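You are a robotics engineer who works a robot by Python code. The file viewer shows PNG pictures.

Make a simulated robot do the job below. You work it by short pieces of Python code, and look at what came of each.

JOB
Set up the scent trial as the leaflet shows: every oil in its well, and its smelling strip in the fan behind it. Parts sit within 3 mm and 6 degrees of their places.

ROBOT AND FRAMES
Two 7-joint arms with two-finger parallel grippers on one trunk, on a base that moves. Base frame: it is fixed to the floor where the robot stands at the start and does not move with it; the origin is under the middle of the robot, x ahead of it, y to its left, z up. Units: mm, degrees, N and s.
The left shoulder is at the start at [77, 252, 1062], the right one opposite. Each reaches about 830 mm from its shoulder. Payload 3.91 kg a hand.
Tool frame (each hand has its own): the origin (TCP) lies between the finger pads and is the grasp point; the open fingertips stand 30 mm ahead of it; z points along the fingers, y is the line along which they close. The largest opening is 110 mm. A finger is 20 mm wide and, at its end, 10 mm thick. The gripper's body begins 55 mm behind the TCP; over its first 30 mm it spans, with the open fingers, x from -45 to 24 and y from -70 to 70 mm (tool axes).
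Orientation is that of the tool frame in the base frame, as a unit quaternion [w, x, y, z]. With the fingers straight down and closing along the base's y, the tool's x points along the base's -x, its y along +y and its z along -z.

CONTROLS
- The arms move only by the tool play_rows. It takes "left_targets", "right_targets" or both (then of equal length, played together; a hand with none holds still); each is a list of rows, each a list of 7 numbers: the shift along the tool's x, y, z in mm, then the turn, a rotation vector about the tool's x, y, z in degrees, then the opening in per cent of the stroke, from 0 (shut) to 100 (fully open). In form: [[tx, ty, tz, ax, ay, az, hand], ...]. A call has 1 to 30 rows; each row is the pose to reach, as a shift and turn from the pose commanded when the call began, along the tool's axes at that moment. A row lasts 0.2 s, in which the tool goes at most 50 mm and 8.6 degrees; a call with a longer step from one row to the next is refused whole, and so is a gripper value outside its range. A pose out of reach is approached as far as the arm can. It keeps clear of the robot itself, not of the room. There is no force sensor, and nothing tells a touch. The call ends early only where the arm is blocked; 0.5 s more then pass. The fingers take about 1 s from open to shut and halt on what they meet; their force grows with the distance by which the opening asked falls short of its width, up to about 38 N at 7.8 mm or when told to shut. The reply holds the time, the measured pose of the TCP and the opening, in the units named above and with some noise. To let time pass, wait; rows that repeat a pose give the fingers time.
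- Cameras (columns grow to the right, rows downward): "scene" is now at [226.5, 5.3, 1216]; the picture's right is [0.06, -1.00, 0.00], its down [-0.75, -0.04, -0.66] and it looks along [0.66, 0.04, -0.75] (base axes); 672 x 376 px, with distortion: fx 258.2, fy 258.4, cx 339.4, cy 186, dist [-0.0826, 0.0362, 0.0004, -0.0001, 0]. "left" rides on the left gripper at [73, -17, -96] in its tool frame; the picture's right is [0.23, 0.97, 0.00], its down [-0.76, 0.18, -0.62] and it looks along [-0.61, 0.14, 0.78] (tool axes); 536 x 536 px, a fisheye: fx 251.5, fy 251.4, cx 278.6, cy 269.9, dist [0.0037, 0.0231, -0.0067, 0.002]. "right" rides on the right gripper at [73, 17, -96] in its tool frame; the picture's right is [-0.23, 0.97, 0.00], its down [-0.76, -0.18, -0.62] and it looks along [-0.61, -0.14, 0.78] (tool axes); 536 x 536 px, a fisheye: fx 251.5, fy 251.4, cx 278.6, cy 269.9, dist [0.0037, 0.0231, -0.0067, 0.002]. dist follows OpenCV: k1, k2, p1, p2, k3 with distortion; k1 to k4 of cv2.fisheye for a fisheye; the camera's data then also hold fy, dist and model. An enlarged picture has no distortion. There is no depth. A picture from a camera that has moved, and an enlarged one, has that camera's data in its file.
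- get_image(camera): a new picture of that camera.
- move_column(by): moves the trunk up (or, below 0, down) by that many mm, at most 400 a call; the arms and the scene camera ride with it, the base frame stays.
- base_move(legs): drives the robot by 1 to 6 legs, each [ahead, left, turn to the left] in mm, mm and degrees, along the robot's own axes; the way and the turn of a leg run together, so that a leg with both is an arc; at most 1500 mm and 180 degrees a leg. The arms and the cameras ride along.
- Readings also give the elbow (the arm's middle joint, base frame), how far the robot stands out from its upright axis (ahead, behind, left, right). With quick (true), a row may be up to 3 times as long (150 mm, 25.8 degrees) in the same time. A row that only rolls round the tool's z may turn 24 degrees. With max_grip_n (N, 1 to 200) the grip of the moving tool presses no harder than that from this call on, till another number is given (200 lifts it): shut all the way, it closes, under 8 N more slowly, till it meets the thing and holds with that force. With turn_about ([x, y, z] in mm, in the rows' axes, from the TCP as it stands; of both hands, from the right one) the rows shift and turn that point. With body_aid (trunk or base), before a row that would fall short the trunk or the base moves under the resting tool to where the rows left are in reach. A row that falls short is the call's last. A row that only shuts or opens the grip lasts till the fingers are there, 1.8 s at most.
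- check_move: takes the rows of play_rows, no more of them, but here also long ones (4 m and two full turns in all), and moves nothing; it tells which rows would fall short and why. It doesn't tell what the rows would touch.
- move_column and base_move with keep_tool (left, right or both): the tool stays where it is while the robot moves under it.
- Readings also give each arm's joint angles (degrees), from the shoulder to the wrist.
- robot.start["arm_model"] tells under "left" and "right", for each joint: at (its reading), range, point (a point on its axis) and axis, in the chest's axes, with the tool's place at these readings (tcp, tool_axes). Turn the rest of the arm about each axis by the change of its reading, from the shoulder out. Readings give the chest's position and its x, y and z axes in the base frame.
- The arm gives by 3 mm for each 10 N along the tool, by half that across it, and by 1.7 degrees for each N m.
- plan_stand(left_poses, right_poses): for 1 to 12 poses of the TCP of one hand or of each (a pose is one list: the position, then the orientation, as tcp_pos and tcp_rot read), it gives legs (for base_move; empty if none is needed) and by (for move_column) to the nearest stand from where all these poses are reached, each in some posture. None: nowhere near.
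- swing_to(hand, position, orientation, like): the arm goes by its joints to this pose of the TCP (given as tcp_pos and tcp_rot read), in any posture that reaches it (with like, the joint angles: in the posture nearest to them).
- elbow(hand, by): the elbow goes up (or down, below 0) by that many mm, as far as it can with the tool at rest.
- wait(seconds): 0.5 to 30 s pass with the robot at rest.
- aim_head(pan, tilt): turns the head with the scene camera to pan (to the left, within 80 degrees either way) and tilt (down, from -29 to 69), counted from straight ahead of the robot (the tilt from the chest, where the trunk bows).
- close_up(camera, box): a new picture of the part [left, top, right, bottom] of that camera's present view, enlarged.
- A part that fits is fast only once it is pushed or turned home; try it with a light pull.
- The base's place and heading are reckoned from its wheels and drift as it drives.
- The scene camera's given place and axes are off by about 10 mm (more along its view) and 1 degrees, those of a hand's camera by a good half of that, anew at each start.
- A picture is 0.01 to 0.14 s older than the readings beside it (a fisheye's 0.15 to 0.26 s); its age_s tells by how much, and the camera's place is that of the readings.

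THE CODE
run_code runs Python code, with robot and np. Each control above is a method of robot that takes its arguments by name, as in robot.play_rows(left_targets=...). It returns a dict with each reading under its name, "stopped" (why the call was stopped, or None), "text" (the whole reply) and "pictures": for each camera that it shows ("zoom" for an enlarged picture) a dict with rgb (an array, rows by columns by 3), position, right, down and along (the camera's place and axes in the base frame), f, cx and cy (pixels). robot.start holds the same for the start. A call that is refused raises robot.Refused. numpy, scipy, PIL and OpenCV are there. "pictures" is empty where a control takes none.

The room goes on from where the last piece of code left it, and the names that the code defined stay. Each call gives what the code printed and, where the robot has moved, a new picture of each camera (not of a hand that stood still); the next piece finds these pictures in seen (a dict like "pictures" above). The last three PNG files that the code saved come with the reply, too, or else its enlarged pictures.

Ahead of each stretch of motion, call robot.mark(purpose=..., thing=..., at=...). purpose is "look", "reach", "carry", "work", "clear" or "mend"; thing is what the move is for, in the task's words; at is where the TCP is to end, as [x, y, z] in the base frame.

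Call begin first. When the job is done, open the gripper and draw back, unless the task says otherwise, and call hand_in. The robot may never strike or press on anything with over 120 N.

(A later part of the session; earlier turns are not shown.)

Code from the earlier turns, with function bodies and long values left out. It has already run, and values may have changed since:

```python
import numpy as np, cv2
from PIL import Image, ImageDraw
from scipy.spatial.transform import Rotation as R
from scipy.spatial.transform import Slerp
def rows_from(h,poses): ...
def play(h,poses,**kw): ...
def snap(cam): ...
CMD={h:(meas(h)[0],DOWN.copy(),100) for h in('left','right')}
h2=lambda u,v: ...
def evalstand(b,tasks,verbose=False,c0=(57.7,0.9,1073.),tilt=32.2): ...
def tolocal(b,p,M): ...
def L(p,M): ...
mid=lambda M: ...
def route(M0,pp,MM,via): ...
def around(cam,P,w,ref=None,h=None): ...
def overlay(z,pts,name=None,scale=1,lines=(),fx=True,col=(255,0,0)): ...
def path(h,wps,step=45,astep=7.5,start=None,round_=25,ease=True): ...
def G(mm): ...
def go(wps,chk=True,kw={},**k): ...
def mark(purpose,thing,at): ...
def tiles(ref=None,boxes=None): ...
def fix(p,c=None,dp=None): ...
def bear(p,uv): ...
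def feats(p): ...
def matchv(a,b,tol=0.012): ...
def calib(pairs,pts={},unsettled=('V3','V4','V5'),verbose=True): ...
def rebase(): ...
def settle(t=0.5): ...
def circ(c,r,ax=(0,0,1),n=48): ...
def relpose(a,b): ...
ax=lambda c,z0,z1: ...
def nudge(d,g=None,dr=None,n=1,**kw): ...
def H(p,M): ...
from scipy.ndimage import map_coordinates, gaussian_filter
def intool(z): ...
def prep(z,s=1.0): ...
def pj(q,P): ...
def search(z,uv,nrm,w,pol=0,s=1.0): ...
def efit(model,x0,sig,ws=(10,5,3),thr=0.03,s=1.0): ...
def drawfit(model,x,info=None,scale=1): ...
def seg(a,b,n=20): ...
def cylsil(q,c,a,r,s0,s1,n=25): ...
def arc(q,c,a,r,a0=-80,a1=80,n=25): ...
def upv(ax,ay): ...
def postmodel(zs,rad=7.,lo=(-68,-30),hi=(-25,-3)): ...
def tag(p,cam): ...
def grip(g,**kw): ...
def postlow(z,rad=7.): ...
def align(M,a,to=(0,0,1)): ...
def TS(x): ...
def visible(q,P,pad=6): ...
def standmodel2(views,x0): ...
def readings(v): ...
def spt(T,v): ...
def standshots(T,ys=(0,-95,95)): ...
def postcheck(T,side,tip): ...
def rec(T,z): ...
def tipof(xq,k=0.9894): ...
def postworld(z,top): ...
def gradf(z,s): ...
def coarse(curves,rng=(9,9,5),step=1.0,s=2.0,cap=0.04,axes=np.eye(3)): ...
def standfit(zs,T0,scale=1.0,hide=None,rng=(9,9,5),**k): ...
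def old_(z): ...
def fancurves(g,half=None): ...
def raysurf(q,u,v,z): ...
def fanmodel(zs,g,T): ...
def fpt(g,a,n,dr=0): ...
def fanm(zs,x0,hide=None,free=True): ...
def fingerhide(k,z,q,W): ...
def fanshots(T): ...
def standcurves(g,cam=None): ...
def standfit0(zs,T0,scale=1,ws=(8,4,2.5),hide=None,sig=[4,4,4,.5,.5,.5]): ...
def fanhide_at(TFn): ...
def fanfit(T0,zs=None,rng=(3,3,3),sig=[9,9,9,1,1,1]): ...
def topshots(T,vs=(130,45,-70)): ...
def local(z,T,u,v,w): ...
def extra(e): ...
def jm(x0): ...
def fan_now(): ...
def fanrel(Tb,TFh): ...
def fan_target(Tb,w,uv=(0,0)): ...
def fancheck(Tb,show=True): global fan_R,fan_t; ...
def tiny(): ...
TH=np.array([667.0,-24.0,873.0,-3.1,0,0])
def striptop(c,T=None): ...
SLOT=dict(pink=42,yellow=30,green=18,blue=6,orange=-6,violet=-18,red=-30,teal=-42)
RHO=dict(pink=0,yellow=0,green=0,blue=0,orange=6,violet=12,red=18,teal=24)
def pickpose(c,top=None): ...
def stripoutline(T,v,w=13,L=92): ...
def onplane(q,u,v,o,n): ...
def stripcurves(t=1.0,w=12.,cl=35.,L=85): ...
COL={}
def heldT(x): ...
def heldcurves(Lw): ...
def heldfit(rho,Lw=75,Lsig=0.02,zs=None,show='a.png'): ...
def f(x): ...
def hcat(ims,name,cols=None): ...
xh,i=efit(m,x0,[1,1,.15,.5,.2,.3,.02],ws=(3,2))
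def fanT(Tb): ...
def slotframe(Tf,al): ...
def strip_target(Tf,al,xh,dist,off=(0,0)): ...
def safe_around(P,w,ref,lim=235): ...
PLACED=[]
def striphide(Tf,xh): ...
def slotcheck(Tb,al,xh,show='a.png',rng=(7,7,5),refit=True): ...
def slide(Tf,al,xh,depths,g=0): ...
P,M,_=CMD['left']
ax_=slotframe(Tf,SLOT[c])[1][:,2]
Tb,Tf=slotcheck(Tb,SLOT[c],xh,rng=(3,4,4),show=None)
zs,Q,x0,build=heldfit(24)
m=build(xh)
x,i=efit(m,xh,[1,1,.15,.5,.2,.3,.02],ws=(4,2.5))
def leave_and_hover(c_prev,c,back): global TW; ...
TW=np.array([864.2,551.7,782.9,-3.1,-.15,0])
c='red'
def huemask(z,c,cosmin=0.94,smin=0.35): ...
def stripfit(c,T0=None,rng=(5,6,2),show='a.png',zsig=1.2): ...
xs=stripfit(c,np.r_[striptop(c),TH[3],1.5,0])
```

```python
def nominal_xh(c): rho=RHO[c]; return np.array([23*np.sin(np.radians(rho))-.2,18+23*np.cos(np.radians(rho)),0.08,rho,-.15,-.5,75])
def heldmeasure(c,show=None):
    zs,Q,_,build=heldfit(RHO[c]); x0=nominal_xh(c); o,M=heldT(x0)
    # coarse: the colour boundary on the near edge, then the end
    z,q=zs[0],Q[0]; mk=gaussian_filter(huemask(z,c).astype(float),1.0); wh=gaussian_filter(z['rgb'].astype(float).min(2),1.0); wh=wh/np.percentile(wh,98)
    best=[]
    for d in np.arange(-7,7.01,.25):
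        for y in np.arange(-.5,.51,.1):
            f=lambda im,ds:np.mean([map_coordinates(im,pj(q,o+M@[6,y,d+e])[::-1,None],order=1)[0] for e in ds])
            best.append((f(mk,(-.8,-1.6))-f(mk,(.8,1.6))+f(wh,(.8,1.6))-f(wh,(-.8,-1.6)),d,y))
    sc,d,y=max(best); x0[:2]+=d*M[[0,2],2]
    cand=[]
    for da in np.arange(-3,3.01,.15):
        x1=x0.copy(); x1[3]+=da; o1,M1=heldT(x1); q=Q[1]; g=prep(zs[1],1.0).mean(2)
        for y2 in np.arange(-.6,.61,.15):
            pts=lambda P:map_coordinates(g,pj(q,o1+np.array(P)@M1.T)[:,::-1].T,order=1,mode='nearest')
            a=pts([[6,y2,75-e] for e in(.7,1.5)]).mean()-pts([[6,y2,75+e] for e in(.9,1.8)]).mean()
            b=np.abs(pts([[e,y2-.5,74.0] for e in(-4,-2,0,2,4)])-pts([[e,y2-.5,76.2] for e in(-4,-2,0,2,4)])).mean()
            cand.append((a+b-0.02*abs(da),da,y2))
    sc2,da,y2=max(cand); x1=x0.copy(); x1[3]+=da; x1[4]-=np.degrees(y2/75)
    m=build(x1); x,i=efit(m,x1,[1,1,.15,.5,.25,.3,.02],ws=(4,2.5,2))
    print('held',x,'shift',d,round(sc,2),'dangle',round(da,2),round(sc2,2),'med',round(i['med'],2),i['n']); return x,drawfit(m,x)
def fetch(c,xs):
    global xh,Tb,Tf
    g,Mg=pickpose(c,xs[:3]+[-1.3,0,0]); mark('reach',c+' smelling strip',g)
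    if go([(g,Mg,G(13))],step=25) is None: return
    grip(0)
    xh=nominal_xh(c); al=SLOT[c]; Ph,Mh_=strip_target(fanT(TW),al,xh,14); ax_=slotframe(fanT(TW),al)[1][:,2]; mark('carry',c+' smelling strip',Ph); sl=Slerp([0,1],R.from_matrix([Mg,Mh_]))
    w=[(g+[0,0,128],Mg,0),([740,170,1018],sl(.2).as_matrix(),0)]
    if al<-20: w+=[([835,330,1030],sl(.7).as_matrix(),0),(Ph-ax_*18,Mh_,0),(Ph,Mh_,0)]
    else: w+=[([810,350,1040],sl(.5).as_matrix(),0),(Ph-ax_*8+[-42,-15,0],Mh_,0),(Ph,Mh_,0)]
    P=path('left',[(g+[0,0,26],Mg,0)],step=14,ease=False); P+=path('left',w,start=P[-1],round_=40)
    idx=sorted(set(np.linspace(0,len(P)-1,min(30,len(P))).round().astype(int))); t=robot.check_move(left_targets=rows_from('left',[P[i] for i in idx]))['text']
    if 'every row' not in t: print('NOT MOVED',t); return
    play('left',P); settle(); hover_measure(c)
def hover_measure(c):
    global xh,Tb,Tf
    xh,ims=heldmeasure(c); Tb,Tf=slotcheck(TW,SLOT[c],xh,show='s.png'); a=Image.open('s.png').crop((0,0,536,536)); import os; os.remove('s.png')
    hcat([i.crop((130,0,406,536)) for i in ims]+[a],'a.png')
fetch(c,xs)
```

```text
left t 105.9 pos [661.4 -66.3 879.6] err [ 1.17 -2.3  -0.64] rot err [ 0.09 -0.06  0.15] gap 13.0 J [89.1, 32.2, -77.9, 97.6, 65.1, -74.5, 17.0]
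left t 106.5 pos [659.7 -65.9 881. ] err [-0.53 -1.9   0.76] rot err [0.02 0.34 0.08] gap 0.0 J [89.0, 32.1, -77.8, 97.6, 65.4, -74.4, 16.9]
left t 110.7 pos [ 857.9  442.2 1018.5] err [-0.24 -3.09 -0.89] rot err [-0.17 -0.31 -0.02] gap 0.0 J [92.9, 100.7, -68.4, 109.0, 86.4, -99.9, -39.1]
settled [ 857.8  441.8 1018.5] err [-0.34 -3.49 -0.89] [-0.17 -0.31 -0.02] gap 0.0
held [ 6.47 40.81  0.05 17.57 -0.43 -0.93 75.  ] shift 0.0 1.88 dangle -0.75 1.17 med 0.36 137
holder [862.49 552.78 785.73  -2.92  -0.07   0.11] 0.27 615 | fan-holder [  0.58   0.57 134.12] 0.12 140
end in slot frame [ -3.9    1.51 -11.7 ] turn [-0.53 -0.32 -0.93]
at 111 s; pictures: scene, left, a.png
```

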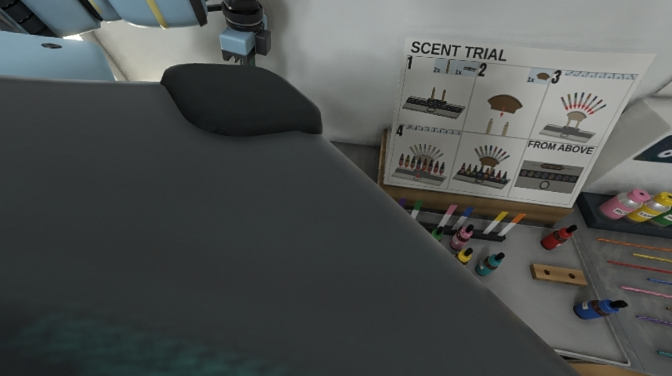

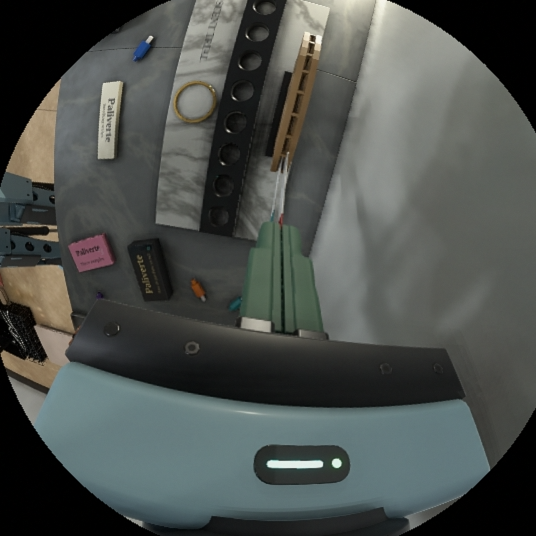

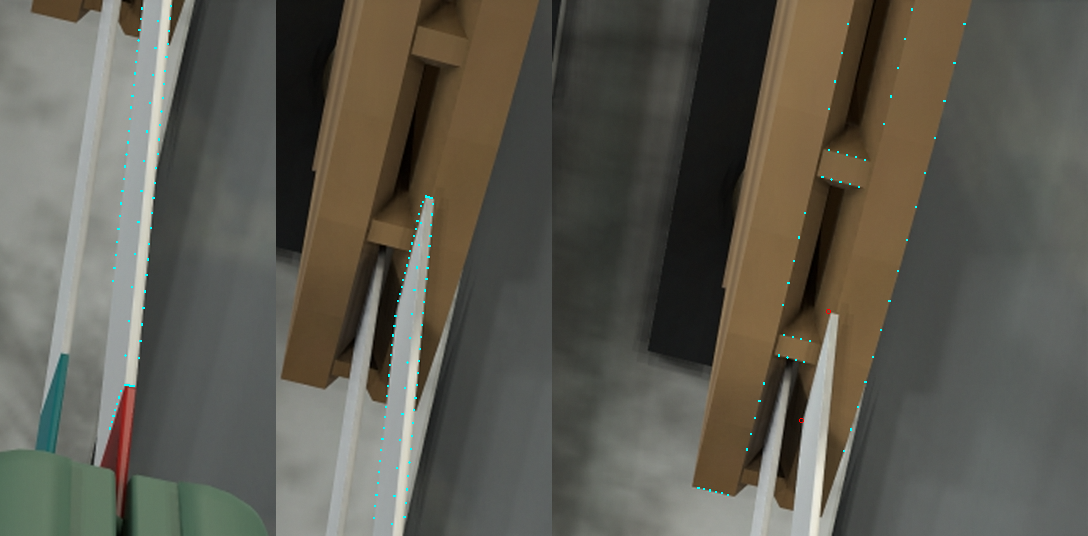

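```python
def endrel(c):
    P,M,_=CMD['left']; mo,S=slotframe(Tf,SLOT[c]); o,Mx=heldT(xh); return S.T@(P+M@(o+Mx@[0,0,xh[6]])-mo)
def insert(c):
    global Tb,Tf,BACK
    al=SLOT[c]; mark('carry',c+' smelling strip',strip_target(Tf,al,xh,-23)[0])
    slide(Tf,al,xh,(-7,-2,4.5)); settle(); Tb,Tf=slotcheck(Tb,al,xh,rng=(3,3,3),show=None); e=endrel(c)
    if e[2]<2.8 or abs(e[0])>2.2 or abs(e[1])>2.0: print('NOT ENTERED WELL'); slotcheck(Tb,al,xh,rng=(1,1,1)); return False
    mark('work',c+' smelling strip',strip_target(Tf,al,xh,-23)[0])
    slide(Tf,al,xh,(10,17,23,26.5)); settle(); Tb,Tf=slotcheck(Tb,al,xh,rng=(3,4,4),show='s.png'); e=endrel(c); BACK=26.5-e[2]-0.3
    Image.open('s.png').crop((100,60,436,480)).save('b.png'); import os; os.remove('s.png'); os.remove('t.png')
    print('depth',round(e[2],1)); return 21.6<e[2]<24.8
if insert(c):
    cp,c=c,'violet'; xs=leave_and_hover(cp,c,BACK)
```

```text
left t 112.3 pos [ 858.4  454.2 1006.3] err [ 0.14 -1.98 -0.71] rot err [-0.15 -0.17  0.27] gap 0.0 J [91.6, 102.2, -70.1, 108.5, 86.3, -97.5, -40.2]
settled [ 858.4  454.3 1006.4] err [ 0.14 -1.88 -0.61] [-0.15 -0.17  0.27] gap 0.0
holder [863.56 551.24 785.78  -3.12  -0.16   0.11] 0.26 607 | fan-holder [  0.13   0.96 134.4 ] 0.14 116
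end in slot frame [ 0.76 -0.45  5.59] turn [ 0.36  0.32 -0.92]
left t 113.9 pos [856.7 461.7 993. ] err [-1.92 -4.71  4.26] rot err [-0.15 -0.01  0.34] gap 0.0 J [90.4, 103.5, -72.0, 108.4, 85.9, -93.8, -41.4]
settled [856.3 462.  993.1] err [-2.32 -4.41  4.36] [-0.23 -0.06  0.01] gap 0.0
holder [864.4  553.15 781.52  -3.17  -0.32   0.11] 0.25 573 | fan-holder [ -0.13   0.67 134.14] 0.07 111
end in slot frame [ 0.73 -0.35 21.39] turn [ 0.45 -0.44 -0.67]
depth 21.4
at 114 s; pictures: scene, left, b.png
```

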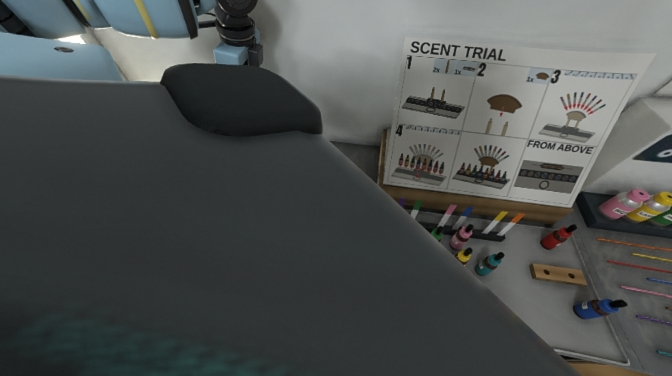

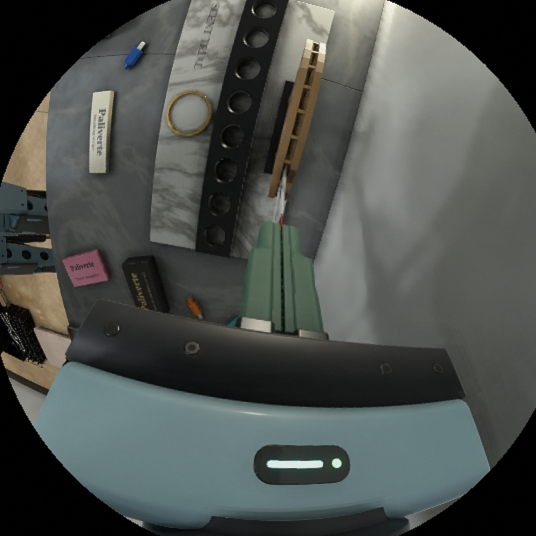

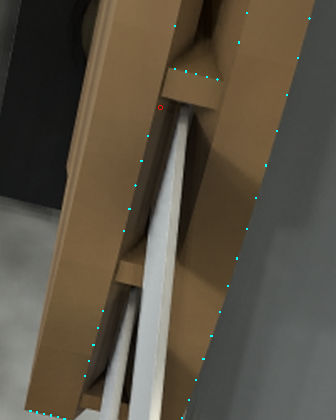

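```python
src_ok=(20.3,25.2)
def insert(c):
    global Tb,Tf,BACK
    al=SLOT[c]; mark('carry',c+' smelling strip',strip_target(Tf,al,xh,-23)[0])
    slide(Tf,al,xh,(-7,-2,4.5)); settle(); Tb,Tf=slotcheck(Tb,al,xh,rng=(3,3,3),show=None); e=endrel(c)
    if e[2]<2.8 or abs(e[0])>2.2 or abs(e[1])>2.0: print('NOT ENTERED WELL'); slotcheck(Tb,al,xh,rng=(1,1,1)); return False
    return press(c)
def press(c):
    global Tb,Tf,BACK
    al=SLOT[c]; mark('work',c+' smelling strip',strip_target(Tf,al,xh,-23)[0])
    slide(Tf,al,xh,(10,17,23,26.5)); settle(); Tb,Tf=slotcheck(Tb,al,xh,rng=(3,4,4),show='s.png'); e=endrel(c); BACK=26.5-e[2]-0.3
    Image.open('s.png').crop((100,60,436,480)).save('b.png'); import os; os.remove('s.png')
    if os.path.exists('t.png'): os.remove('t.png')
    print('depth',round(e[2],1)); return src_ok[0]<e[2]<src_ok[1]
TW=np.array([863.5,551.8,784.5,-3.1,-.15,0])
cp,c=c,'violet'; xs=leave_and_hover(cp,c,BACK)
```

```text
left t 115.3 pos [856.5 464.5 994.3] err [-1.94  0.49  1.39] rot err [-0.23 -0.04 -0.15] gap 12.8 J [90.4, 104.0, -71.9, 108.9, 86.0, -93.8, -41.7]
left t 118.2 pos [671.3  97.7 919.2] err [-1.28 -1.12 -2.38] rot err [ 0.06 -0.33  0.27] gap 15.0 J [87.8, 57.3, -75.0, 124.8, 71.8, -81.2, 18.8]
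settled [671.3  97.9 918.8] err [-1.28 -0.92 -2.78] [ 0.06 -0.17  0.17] gap 15.0
violet top [671.79  98.29 876.56  -2.36   1.79  -0.01] score 0.92 med 0.29 n 103
at 119 s; pictures: scene, left, a.png
```

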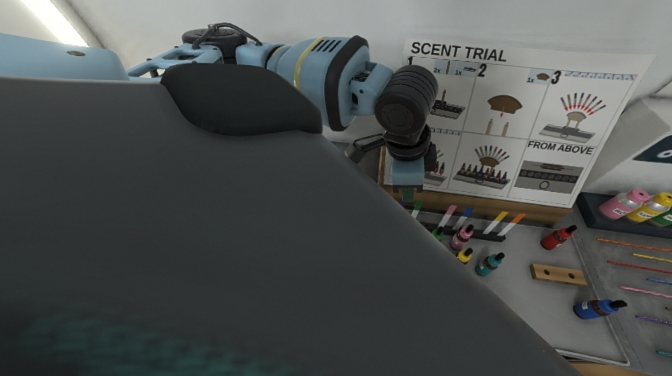

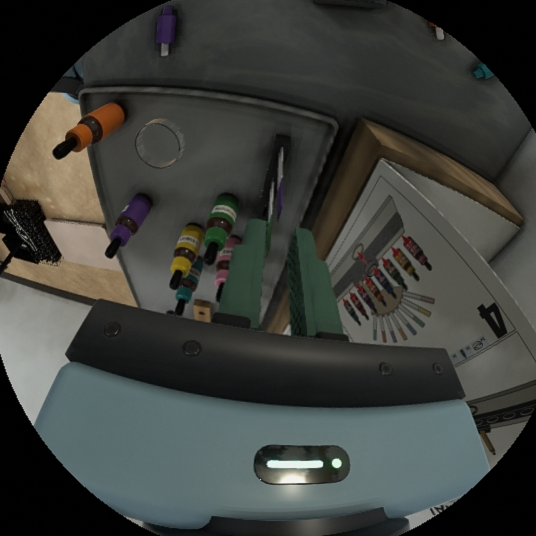

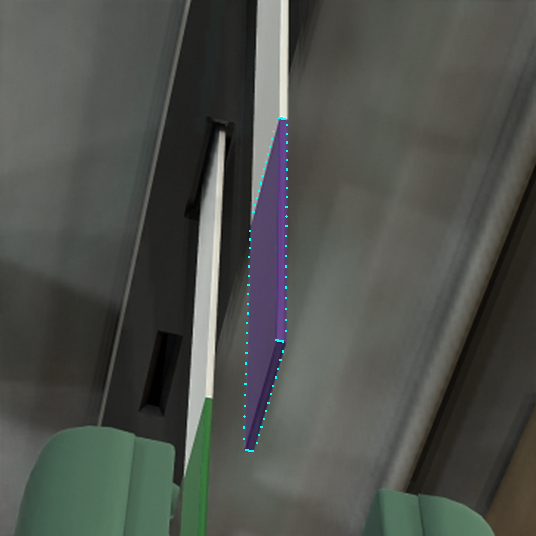

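```python
fetch(c,xs)
```

```text
left t 119.8 pos [669.7 101.8 882.9] err [-0.97 -0.44 -0.24] rot err [ 0.06 -0.17  0.17] gap 13.0 J [83.7, 57.7, -76.9, 123.9, 67.2, -77.5, 18.2]
left t 120.4 pos [668.  102.  882.8] err [-2.67 -0.24 -0.34] rot err [-0.02  0.05 -0.01] gap 0.0 J [83.7, 57.5, -76.8, 123.8, 67.5, -77.5, 18.1]
left t 124.2 pos [ 857.8  486.  1039. ] err [-1.82 -0.46  0.25] rot err [ 0.07 -0.09  0.29] gap 0.0 J [94.0, 108.3, -68.7, 106.2, 92.0, -96.0, -48.4]
settled [ 857.7  485.7 1038.9] err [-1.92 -0.76  0.15] [-0.01 -0.17  0.29] gap 0.0
held [ 4.86 44.69  0.02 11.89 -0.14 -0.57 75.  ] shift 3.0 1.83 dangle -0.3 2.43 med 0.31 169
holder [864.45 548.91 784.74  -3.13  -0.22  -0.1 ] 0.26 691 | fan-holder [  0.85   0.45 134.32] 0.15 132
end in slot frame [ 1.   -1.58 -8.98] turn [-0.1   0.1  -0.61]
at 125 s; pictures: scene, left, a.png
```

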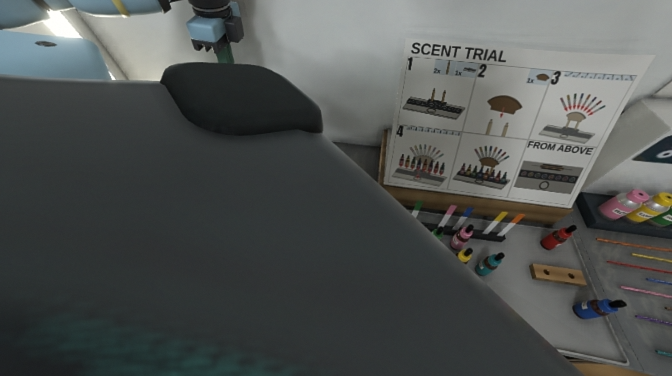

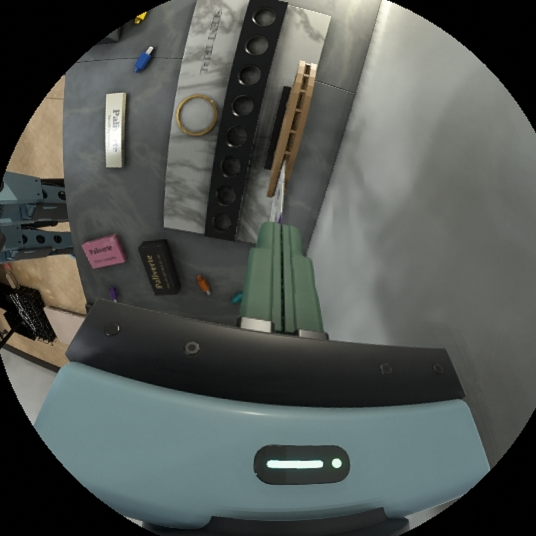

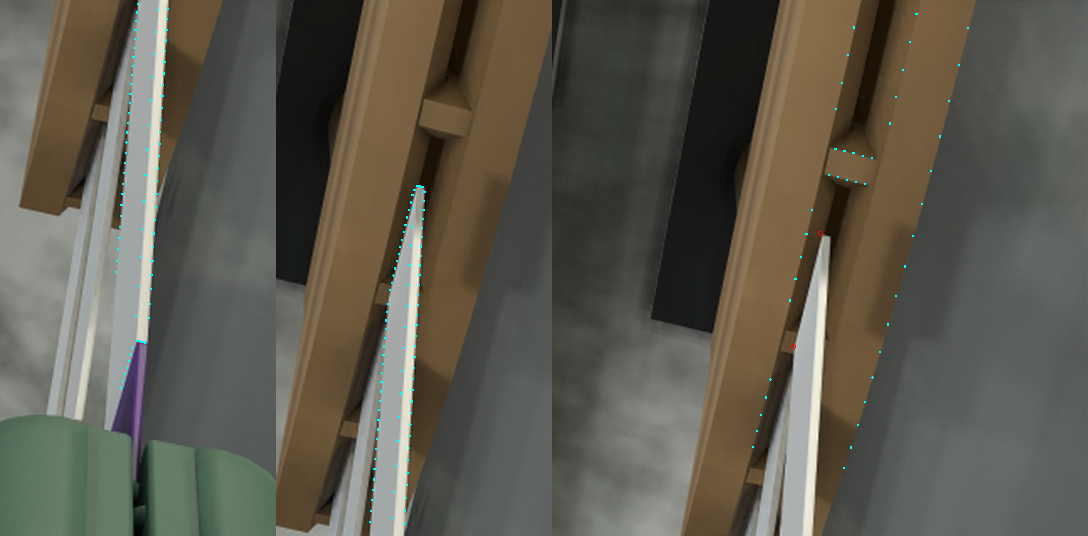

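```python
if insert(c):
    cp,c=c,'orange'; xs=leave_and_hover(cp,c,BACK)
```

```text
left t 125.6 pos [ 858.9  491.7 1026.3] err [-2.7   1.97  0.64] rot err [ 0.   -0.2   0.14] gap 0.0 J [93.3, 108.6, -70.4, 105.9, 91.6, -93.6, -49.1]
settled [ 858.7  491.9 1026.3] err [-2.9   2.17  0.64] [-0.08 -0.27  0.14] gap 0.0
holder [864.28 548.4  783.66  -3.08  -0.09  -0.12] 0.27 672 | fan-holder [  0.73   0.39 134.12] 0.06 114
end in slot frame [ 0.89 -0.    3.38] turn [-0.07 -0.12 -0.61]
left t 127.2 pos [ 859.3  492.9 1008.6] err [-2.76 -2.84  5.28] rot err [ 0.04 -0.61  0.31] gap 0.0 J [93.8, 109.1, -73.7, 106.0, 90.6, -90.5, -49.4]
settled [ 859.3  492.8 1008.6] err [-2.76 -2.94  5.28] [ 0.04 -0.61  0.31] gap 0.0
holder [863.36 550.72 779.73  -3.17   0.23  -0.13] 0.24 638 | fan-holder [  0.85   0.06 134.3 ] 0.12 107
end in slot frame [-0.66  0.31 22.44] turn [-0.36  0.25 -0.61]
depth 22.4
left t 128.5 pos [ 859.1  495.1 1007.7] err [-2.93  0.5   0.79] rot err [-0.03 -0.03  0.18] gap 12.8 J [93.7, 109.1, -73.6, 105.8, 90.9, -90.8, -49.6]
left t 132.5 pos [ 662.6 -141.8  923.9] err [ 0.91 -0.91  2.  ] rot err [ 0.24 -0.06  0.01] gap 15.0 J [98.7, 12.8, -78.1, 70.1, 73.3, -87.8, 8.4]
settled [ 662.7 -141.9  924.1] err [ 1.01 -1.01  2.2 ] [ 0.16 -0.14  0.01] gap 15.0
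orange top [ 658.09 -140.02  870.74   -1.87    1.57   -0.11] score 0.92 med 0.19 n 101
at 133 s; pictures: scene, left, b.png, a.png
```

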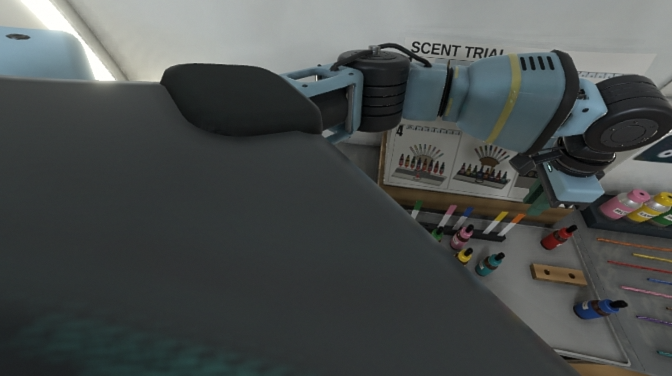

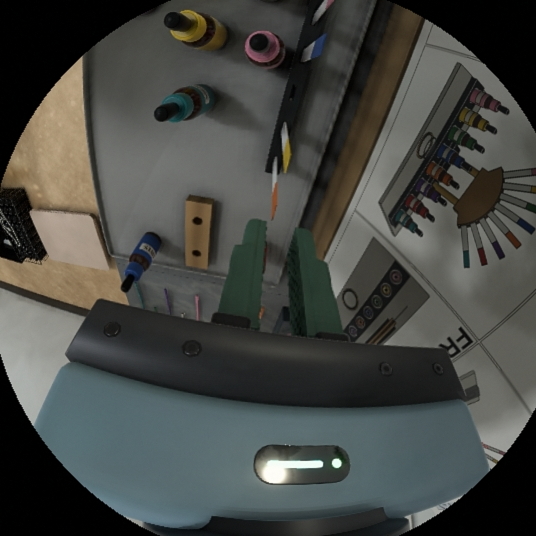

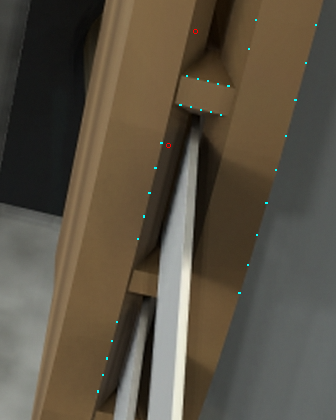

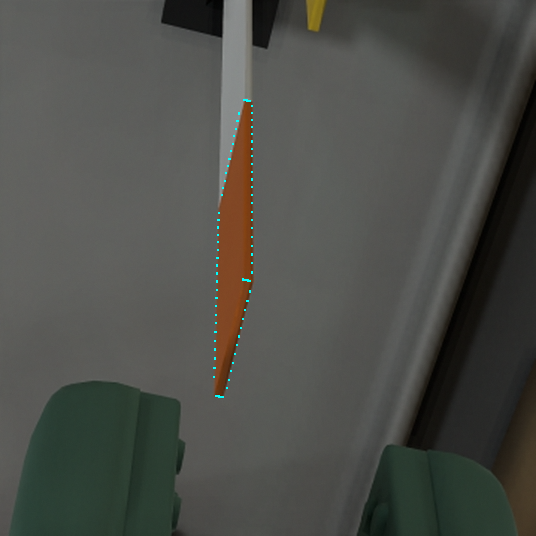

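```python
fetch(c,xs)
```

```text
left t 134.0 pos [ 656.  -141.1  877.5] err [-0.88 -3.06 -0.14] rot err [ 0.16 -0.14  0.01] gap 13.3 J [94.6, 12.2, -79.4, 69.0, 70.2, -83.9, 8.3]
left t 134.5 pos [ 655.7 -141.2  877.5] err [-1.18 -3.16 -0.14] rot err [ 0.16 -0.14  0.01] gap 0.0 J [94.5, 12.2, -79.4, 69.0, 70.2, -83.9, 8.3]
left t 139.4 pos [ 861.3  533.  1049. ] err [-0.68  2.68  1.23] rot err [ 0.15 -0.17  0.01] gap 0.0 J [95.3, 114.3, -69.7, 100.7, 97.5, -92.9, -59.5]
settled [ 860.7  532.1 1049.9] err [-1.28  1.78  2.13] [ 0.23 -0.25  0.17] gap 0.0
held [ 2.76 41.56  0.31  6.18 -0.06 -0.17 75.  ] shift 1.25 1.93 dangle 0.3 1.55 med 0.28 181
holder [861.65 545.96 783.74  -3.06  -0.05  -0.26] 0.24 826 | fan-holder [  0.8    0.01 134.27] 0.11 133
end in slot frame [  5.82   0.9  -13.61] turn [-0.06  0.41 -0.07]
at 140 s; pictures: scene, left, a.png
```

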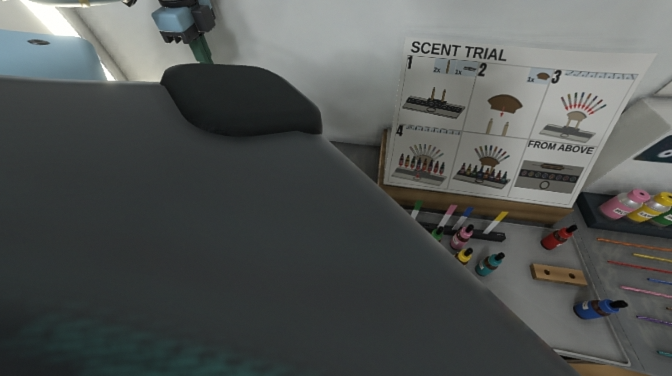

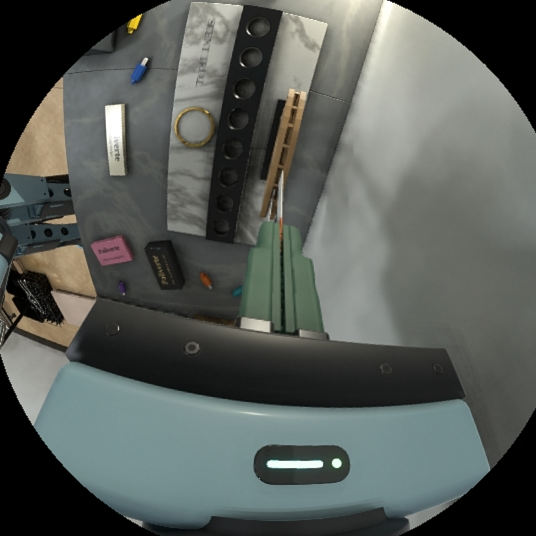

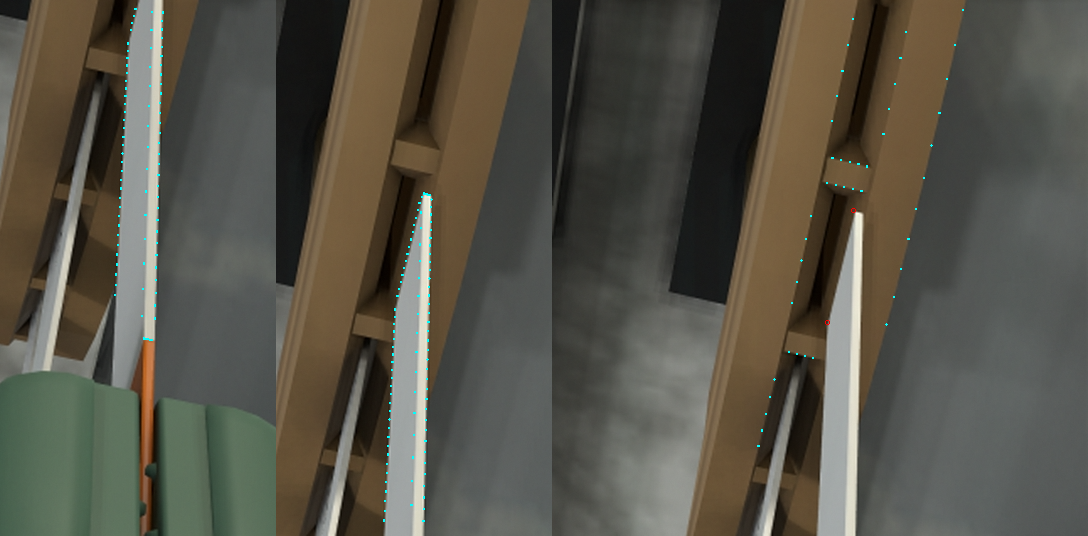

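```python
if insert(c):
    TW[:3]=[862.5,548.5,784.0]; cp,c=c,'blue'; xs=leave_and_hover(cp,c,BACK)
```

```text
left t 140.8 pos [ 859.7  525.8 1031.6] err [-1.34 -1.43  2.36] rot err [ 0.08  0.1  -0.03] gap 0.0 J [94.8, 114.1, -72.3, 101.6, 97.7, -89.7, -58.7]
settled [ 859.7  526.  1031.5] err [-1.34 -1.23  2.26] [ 0.08  0.1  -0.03] gap 0.0
holder [864.24 548.58 782.87  -2.96  -0.38  -0.12] 0.25 770 | fan-holder [  0.8    0.06 134.46] 0.13 126
end in slot frame [-2.36 -1.71  3.58] turn [ 0.15  0.01 -0.05]
NOT ENTERED WELL
holder [864.29 548.59 782.94  -2.96  -0.4   -0.12] 0.24 769 | fan-holder [  0.79   0.06 134.4 ] 0.12 126
end in slot frame [-2.36 -1.71  3.6 ] turn [ 0.16  0.02 -0.05]
at 141 s; pictures: scene, left, t.png, a.png
```

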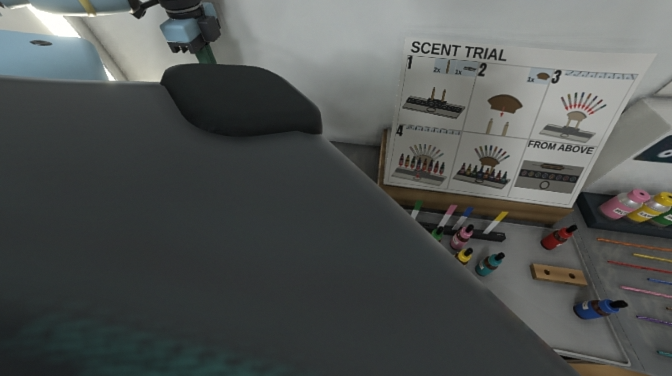

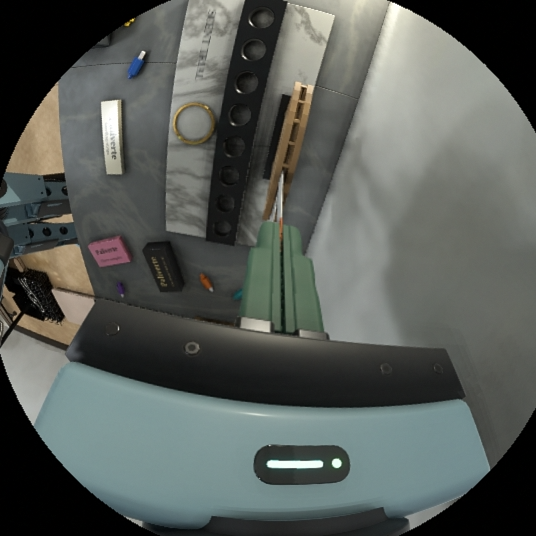

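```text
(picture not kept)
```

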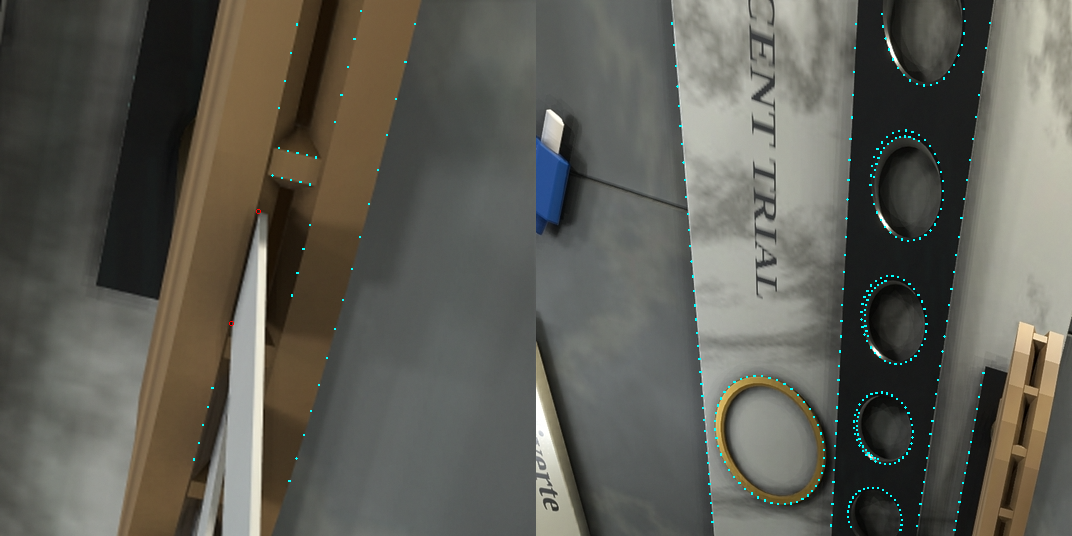

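```python
slide(Tf,SLOT[c],xh,(4.5,))
if press(c):
    TW[:3]=[863,548.5,783.7]; cp,c=c,'blue'; xs=leave_and_hover(cp,c,BACK)
```

```text
left t 141.8 pos [ 860.7  529.  1028.8] err [-1.86 -0.61  0.23] rot err [ 0.1   0.26 -0.13] gap 0.0 J [94.7, 114.1, -72.6, 101.0, 97.7, -89.3, -59.3]
left t 142.9 pos [ 860.9  531.1 1010. ] err [-1.84 -0.72  3.31] rot err [ 0.09 -0.22 -0.05] gap 0.0 J [94.1, 114.6, -75.7, 101.8, 96.9, -85.2, -59.3]
settled [ 860.9  531.  1010. ] err [-1.84 -0.82  3.31] [ 0.09 -0.22 -0.05] gap 0.0
holder [863.41 548.91 781.54  -2.85   0.04  -0.21] 0.22 748 | fan-holder [  0.76   0.62 134.29] 0.1 111
end in slot frame [-0.92  0.07 24.9 ] turn [-0.39  0.02 -0.13]
depth 24.9
left t 144.1 pos [ 860.8  532.2 1008. ] err [-1.94  0.51  0.02] rot err [ 0.01  0.18 -0.05] gap 13.1 J [94.0, 114.4, -75.8, 101.4, 97.2, -85.5, -59.6]
left t 147.9 pos [663.3 -40.  925.8] err [-2.93  0.98  3.8 ] rot err [-0.08  0.24 -0.15] gap 16.2 J [95.1, 27.3, -76.0, 92.9, 74.8, -96.3, 15.8]
settled [663.5 -39.8 925.9] err [-2.73  1.18  3.9 ] [-0.24  0.25 -0.15] gap 16.2
blue top [666.32 -39.29 869.31  -2.28   1.37  -0.16] score 0.88 med 0.15 n 103
at 148 s; pictures: scene, left, b.png, a.png
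```

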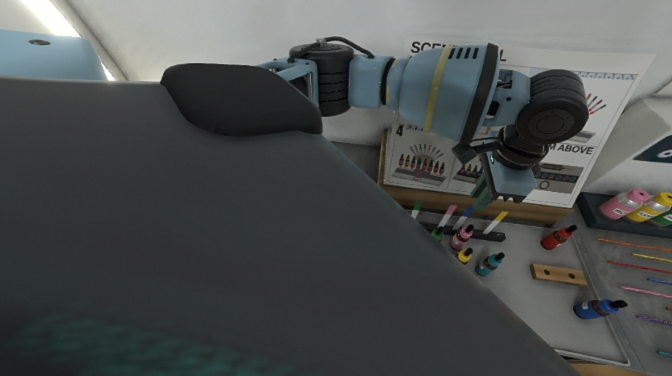

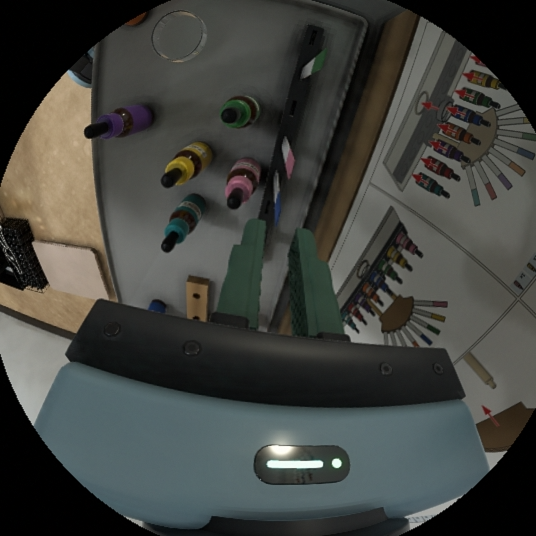

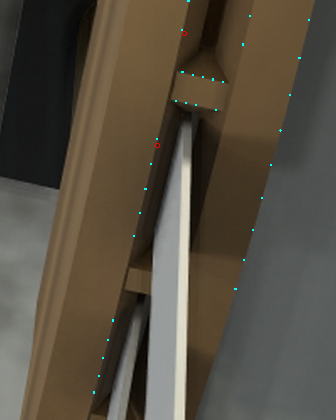

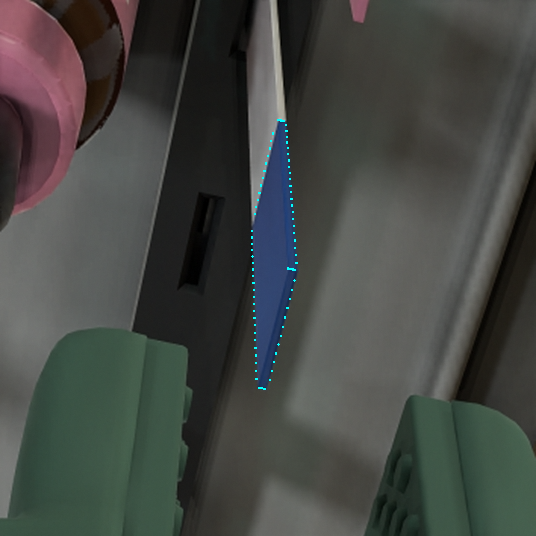

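```python
fetch(c,xs)
```

```text
left t 149.6 pos [663.2 -39.7 877.8] err [-1.82 -0.41  1.49] rot err [ 0.08 -0.08  0.01] gap 12.8 J [90.9, 26.8, -77.9, 90.6, 70.8, -92.0, 14.4]
left t 150.2 pos [662.3 -39.7 877.8] err [-2.72 -0.41  1.49] rot err [ 0.01  0.49 -0.15] gap 0.2 J [90.8, 26.8, -77.9, 90.6, 71.1, -92.0, 14.3]
left t 154.7 pos [ 862.3  571.6 1050.1] err [-1.6  -0.22  3.24] rot err [-0.01  0.01  0.11] gap 0.2 J [99.8, 117.2, -73.9, 94.0, 101.7, -92.0, -69.2]
settled [ 862.3  571.4 1050.1] err [-1.6  -0.42  3.24] [ 0.07 -0.08  0.12] gap 0.2
held [ 0.3  42.61  0.34  0.14 -0.05 -0.06 75.  ] shift 2.25 1.93 dangle 0.45 2.03 med 0.31 208
holder [862.81 547.78 781.59  -3.04  -0.14  -0.21] 0.25 825 | fan-holder [  0.83   0.57 134.33] 0.13 142
end in slot frame [ -0.13  -0.24 -14.54] turn [-0.03  0.34  0.12]
at 155 s; pictures: scene, left, a.png
```

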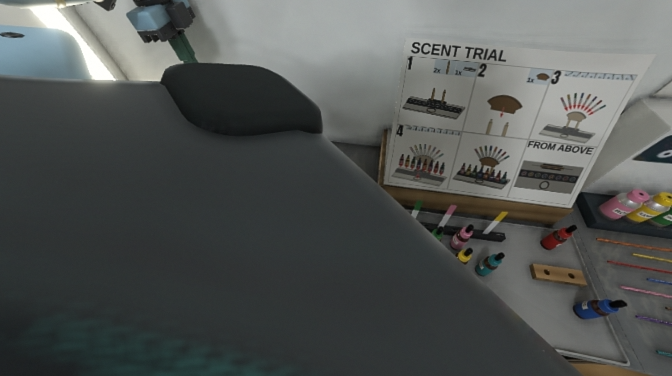

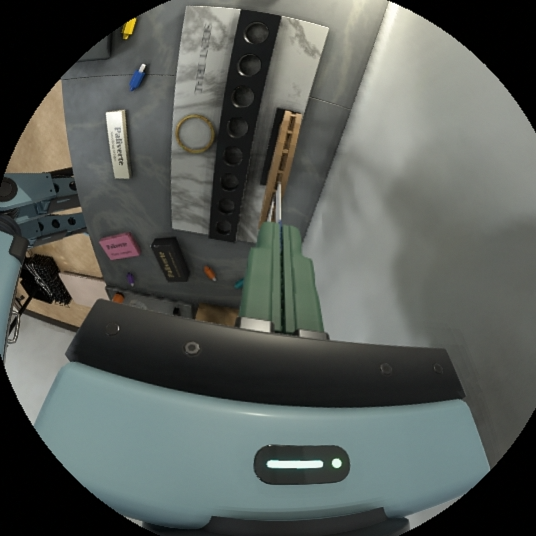

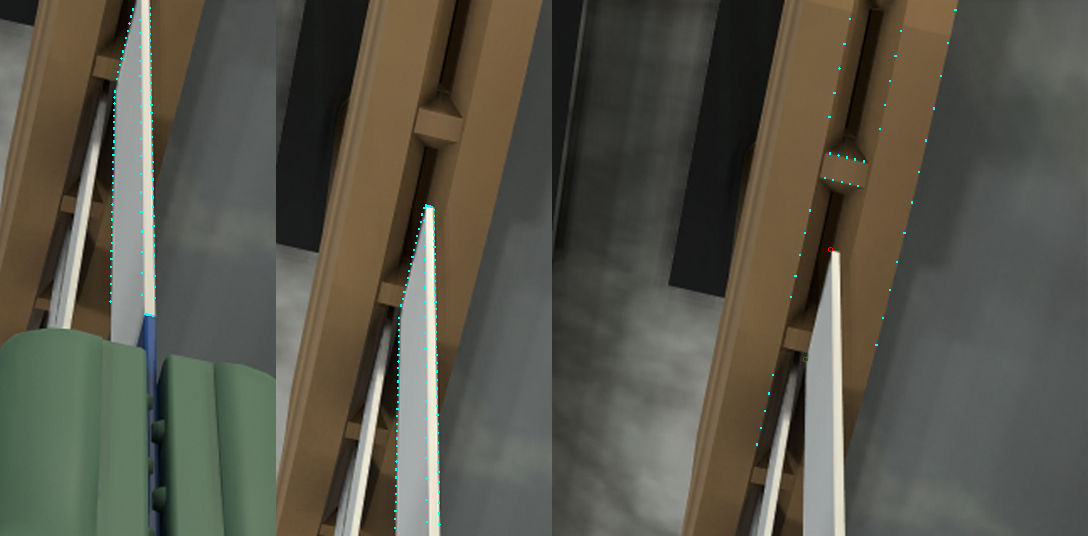

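```python
def press(c,to=27.5):
    global Tb,Tf,BACK
    al=SLOT[c]; mark('work',c+' smelling strip',strip_target(Tf,al,xh,-23)[0])
    slide(Tf,al,xh,(9,16,23,to)); settle(); Tb,Tf=slotcheck(Tb,al,xh,rng=(3,4,5),show='s.png'); e=endrel(c); BACK=to-e[2]-0.3
    Image.open('s.png').crop((150,100,386,400)).save('b.png'); import os; os.remove('s.png')
    if os.path.exists('t.png'): os.remove('t.png')
    print('depth',round(e[2],1)); return src_ok[0]<e[2]<src_ok[1]+.6
if insert(c):
    TW[:3]=[863,548.3,782.7]; cp,c=c,'green'; xs=leave_and_hover(cp,c,BACK)
```

```text
left t 156.1 pos [ 862.8  569.5 1028.5] err [-1.34 -1.07  0.66] rot err [-0.01 -0.37 -0.05] gap 0.2 J [99.7, 117.4, -77.6, 94.8, 101.8, -88.0, -69.4]
settled [ 862.8  569.5 1028.7] err [-1.34 -1.07  0.86] [-0.01 -0.37 -0.05] gap 0.2
holder [862.68 549.16 783.95  -2.83  -0.02  -0.12] 0.24 796 | fan-holder [  0.82   0.43 134.19] 0.1 130
end in slot frame [-0.79 -0.05  6.83] turn [-0.07 -0.11  0.1 ]
left t 157.9 pos [ 861.9  567.5 1011.1] err [-2.32 -1.44  3.87] rot err [ 0.05 -0.13 -0.22] gap 0.2 J [99.3, 117.2, -80.5, 95.3, 101.6, -85.0, -69.3]
settled [ 862.   567.6 1011.1] err [-2.22 -1.34  3.87] [ 0.05 -0.13 -0.22] gap 0.2
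holder [864.1  549.41 781.76  -2.7   -0.17  -0.18] 0.23 760 | fan-holder [ -0.24   0.59 134.24] 0.16 120
end in slot frame [-0.77 -0.3  25.42] turn [ 0.72  0.13 -0.09]
depth 25.4
left t 159.1 pos [ 861.6  568.4 1009.5] err [-2.61 -0.73  0.5 ] rot err [ 0.05 -0.13 -0.22] gap 13.0 J [99.3, 117.4, -80.5, 95.3, 101.6, -85.0, -69.4]
left t 162.6 pos [669.   60.9 925.3] err [-1.86 -0.01  3.3 ] rot err [0.08 0.08 0.01] gap 15.0 J [93.4, 44.4, -77.0, 113.1, 77.2, -94.6, 19.7]
settled [669.1  61.1 925.5] err [-1.76  0.19  3.5 ] [0.   0.16 0.01] gap 15.0
green top [670.46  63.32 871.2   -2.32   1.44  -0.17] score 0.91 med 0.17 n 103
at 163 s; pictures: scene, left, b.png, a.png
```

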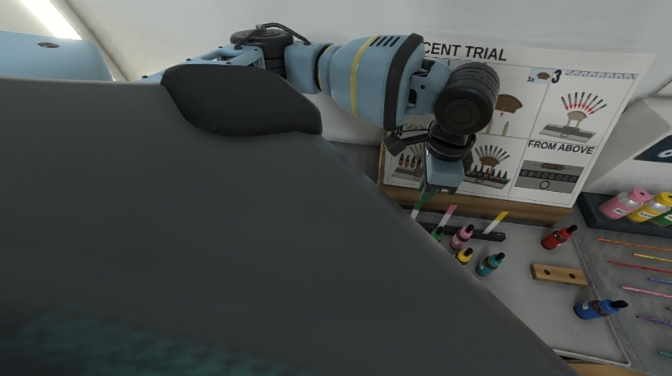

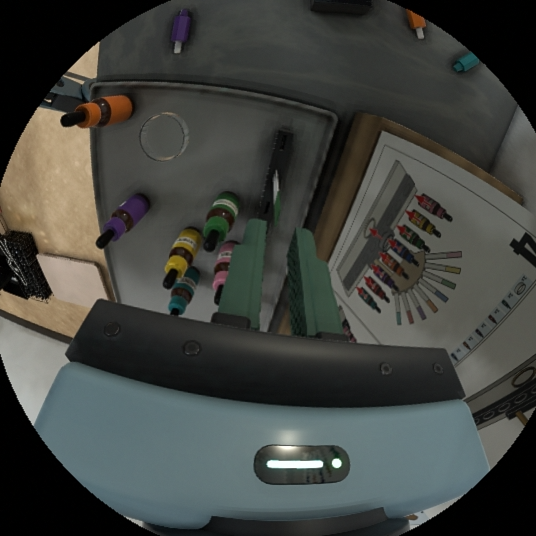

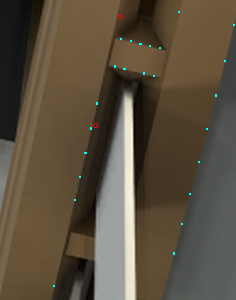

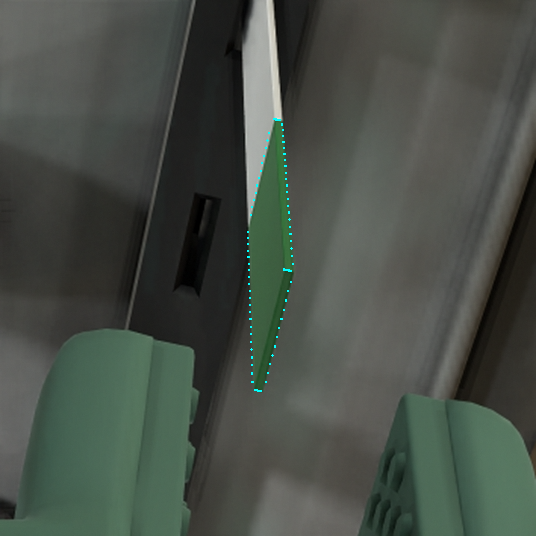

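```python
fetch(c,xs)
```

```text
left t 163.9 pos [666.9  61.  877.5] err [-2.26 -2.32 -0.7 ] rot err [0.08 0.08 0.01] gap 13.4 J [88.9, 44.1, -79.2, 111.4, 72.1, -90.5, 18.7]
left t 164.5 pos [667.1  63.3 880.9] err [-2.06 -0.02  2.7 ] rot err [0.09 0.24 0.01] gap 0.0 J [88.8, 44.1, -79.2, 111.5, 72.2, -90.5, 18.7]
left t 168.8 pos [ 864.2  616.3 1037.9] err [-2.2  -0.97  1.8 ] rot err [0.09 0.04 0.27] gap 0.0 J [101.3, 119.3, -79.5, 81.6, 113.3, -89.6, -84.2]
settled [ 864.   616.2 1038. ] err [-2.4  -1.07  1.9 ] [-0.01 -0.37  0.25] gap 0.0
held [-0.19 41.48  0.14  0.03 -0.11 -0.23 75.  ] shift 0.0 1.93 dangle 0.15 3.04 med 0.28 201
holder [863.39 549.22 783.46  -3.08  -0.11  -0.04] 0.23 804 | fan-holder [  1.07   0.58 134.27] 0.15 116
end in slot frame [ -1.49  -1.1  -12.39] turn [ 0.05  0.08 -0.07]
at 169 s; pictures: scene, left, a.png
```

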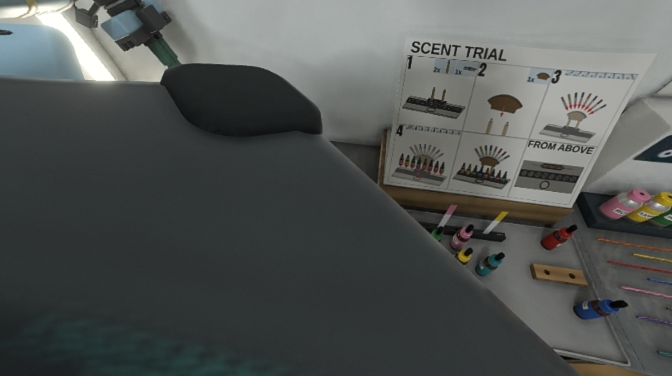

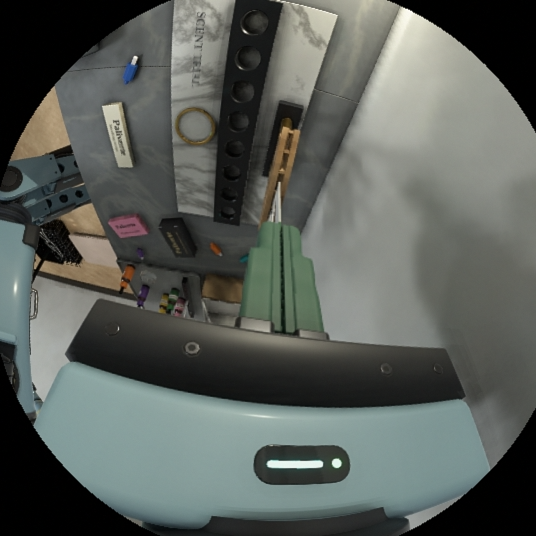

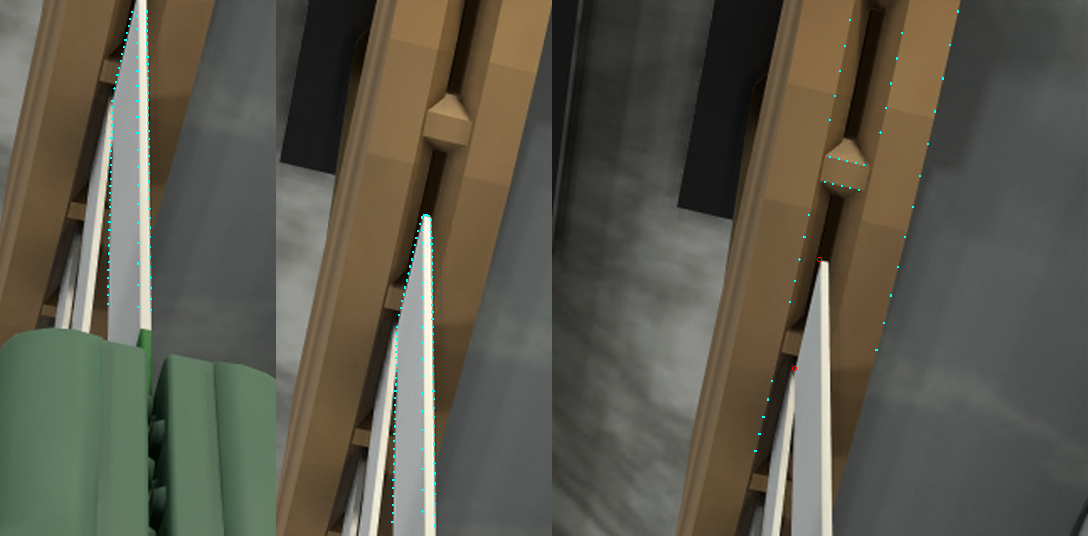

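```python
if insert(c):
    TW[:3]=[863.5,549,783.2]; cp,c=c,'yellow'; xs=leave_and_hover(cp,c,BACK)
```

```text
left t 170.2 pos [ 864.5  613.8 1021. ] err [-2.74  0.24  1.47] rot err [ 0.07 -0.22  0.05] gap 0.0 J [101.9, 119.4, -82.5, 82.7, 113.4, -86.7, -84.4]
settled [ 864.5  613.7 1021.1] err [-2.74  0.14  1.57] [ 0.07 -0.38  0.08] gap 0.0
holder [864.14 548.11 783.51  -2.92  -0.11  -0.15] 0.2 764 | fan-holder [  1.01   0.7  134.54] 0.13 105
end in slot frame [ 0.75 -0.66  4.42] turn [-0.04  0.34 -0.08]
left t 171.7 pos [ 865.1  605.8 1003.1] err [-2.52 -0.4   5.45] rot err [ 0.01 -0.36  0.09] gap 0.0 J [102.4, 118.9, -85.9, 83.4, 113.9, -83.5, -84.4]
settled [ 865.2  605.8 1003.1] err [-2.42 -0.4   5.45] [ 0.01 -0.36  0.09] gap 0.0
holder [864.38 547.39 780.32  -2.94  -0.15  -0.09] 0.2 726 | fan-holder [  0.97   0.72 134.47] 0.15 93
end in slot frame [-0.24 -0.13 24.14] turn [-0.07 -0.01 -0.24]
depth 24.1
left t 173.1 pos [ 865.2  605.7 1002.8] err [-2.47 -1.46  2.25] rot err [-0.07 -0.28  0.08] gap 12.8 J [102.3, 119.1, -85.8, 83.6, 113.9, -83.5, -84.4]
left t 177.5 pos [ 660.8 -109.6  922.1] err [-2.34 -0.69  0.1 ] rot err [ 0.16 -0.17 -0.15] gap 16.0 J [98.9, 15.4, -79.3, 74.5, 75.2, -93.2, 10.4]
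settled [ 660.9 -109.4  922.1] err [-2.24 -0.49  0.1 ] [ 0.08 -0.08 -0.24] gap 16.0
yellow top [ 662.34 -106.53  872.87   -2.07    1.77   -0.07] score 0.94 med 0.26 n 103
at 178 s; pictures: scene, left, b.png, a.png
```

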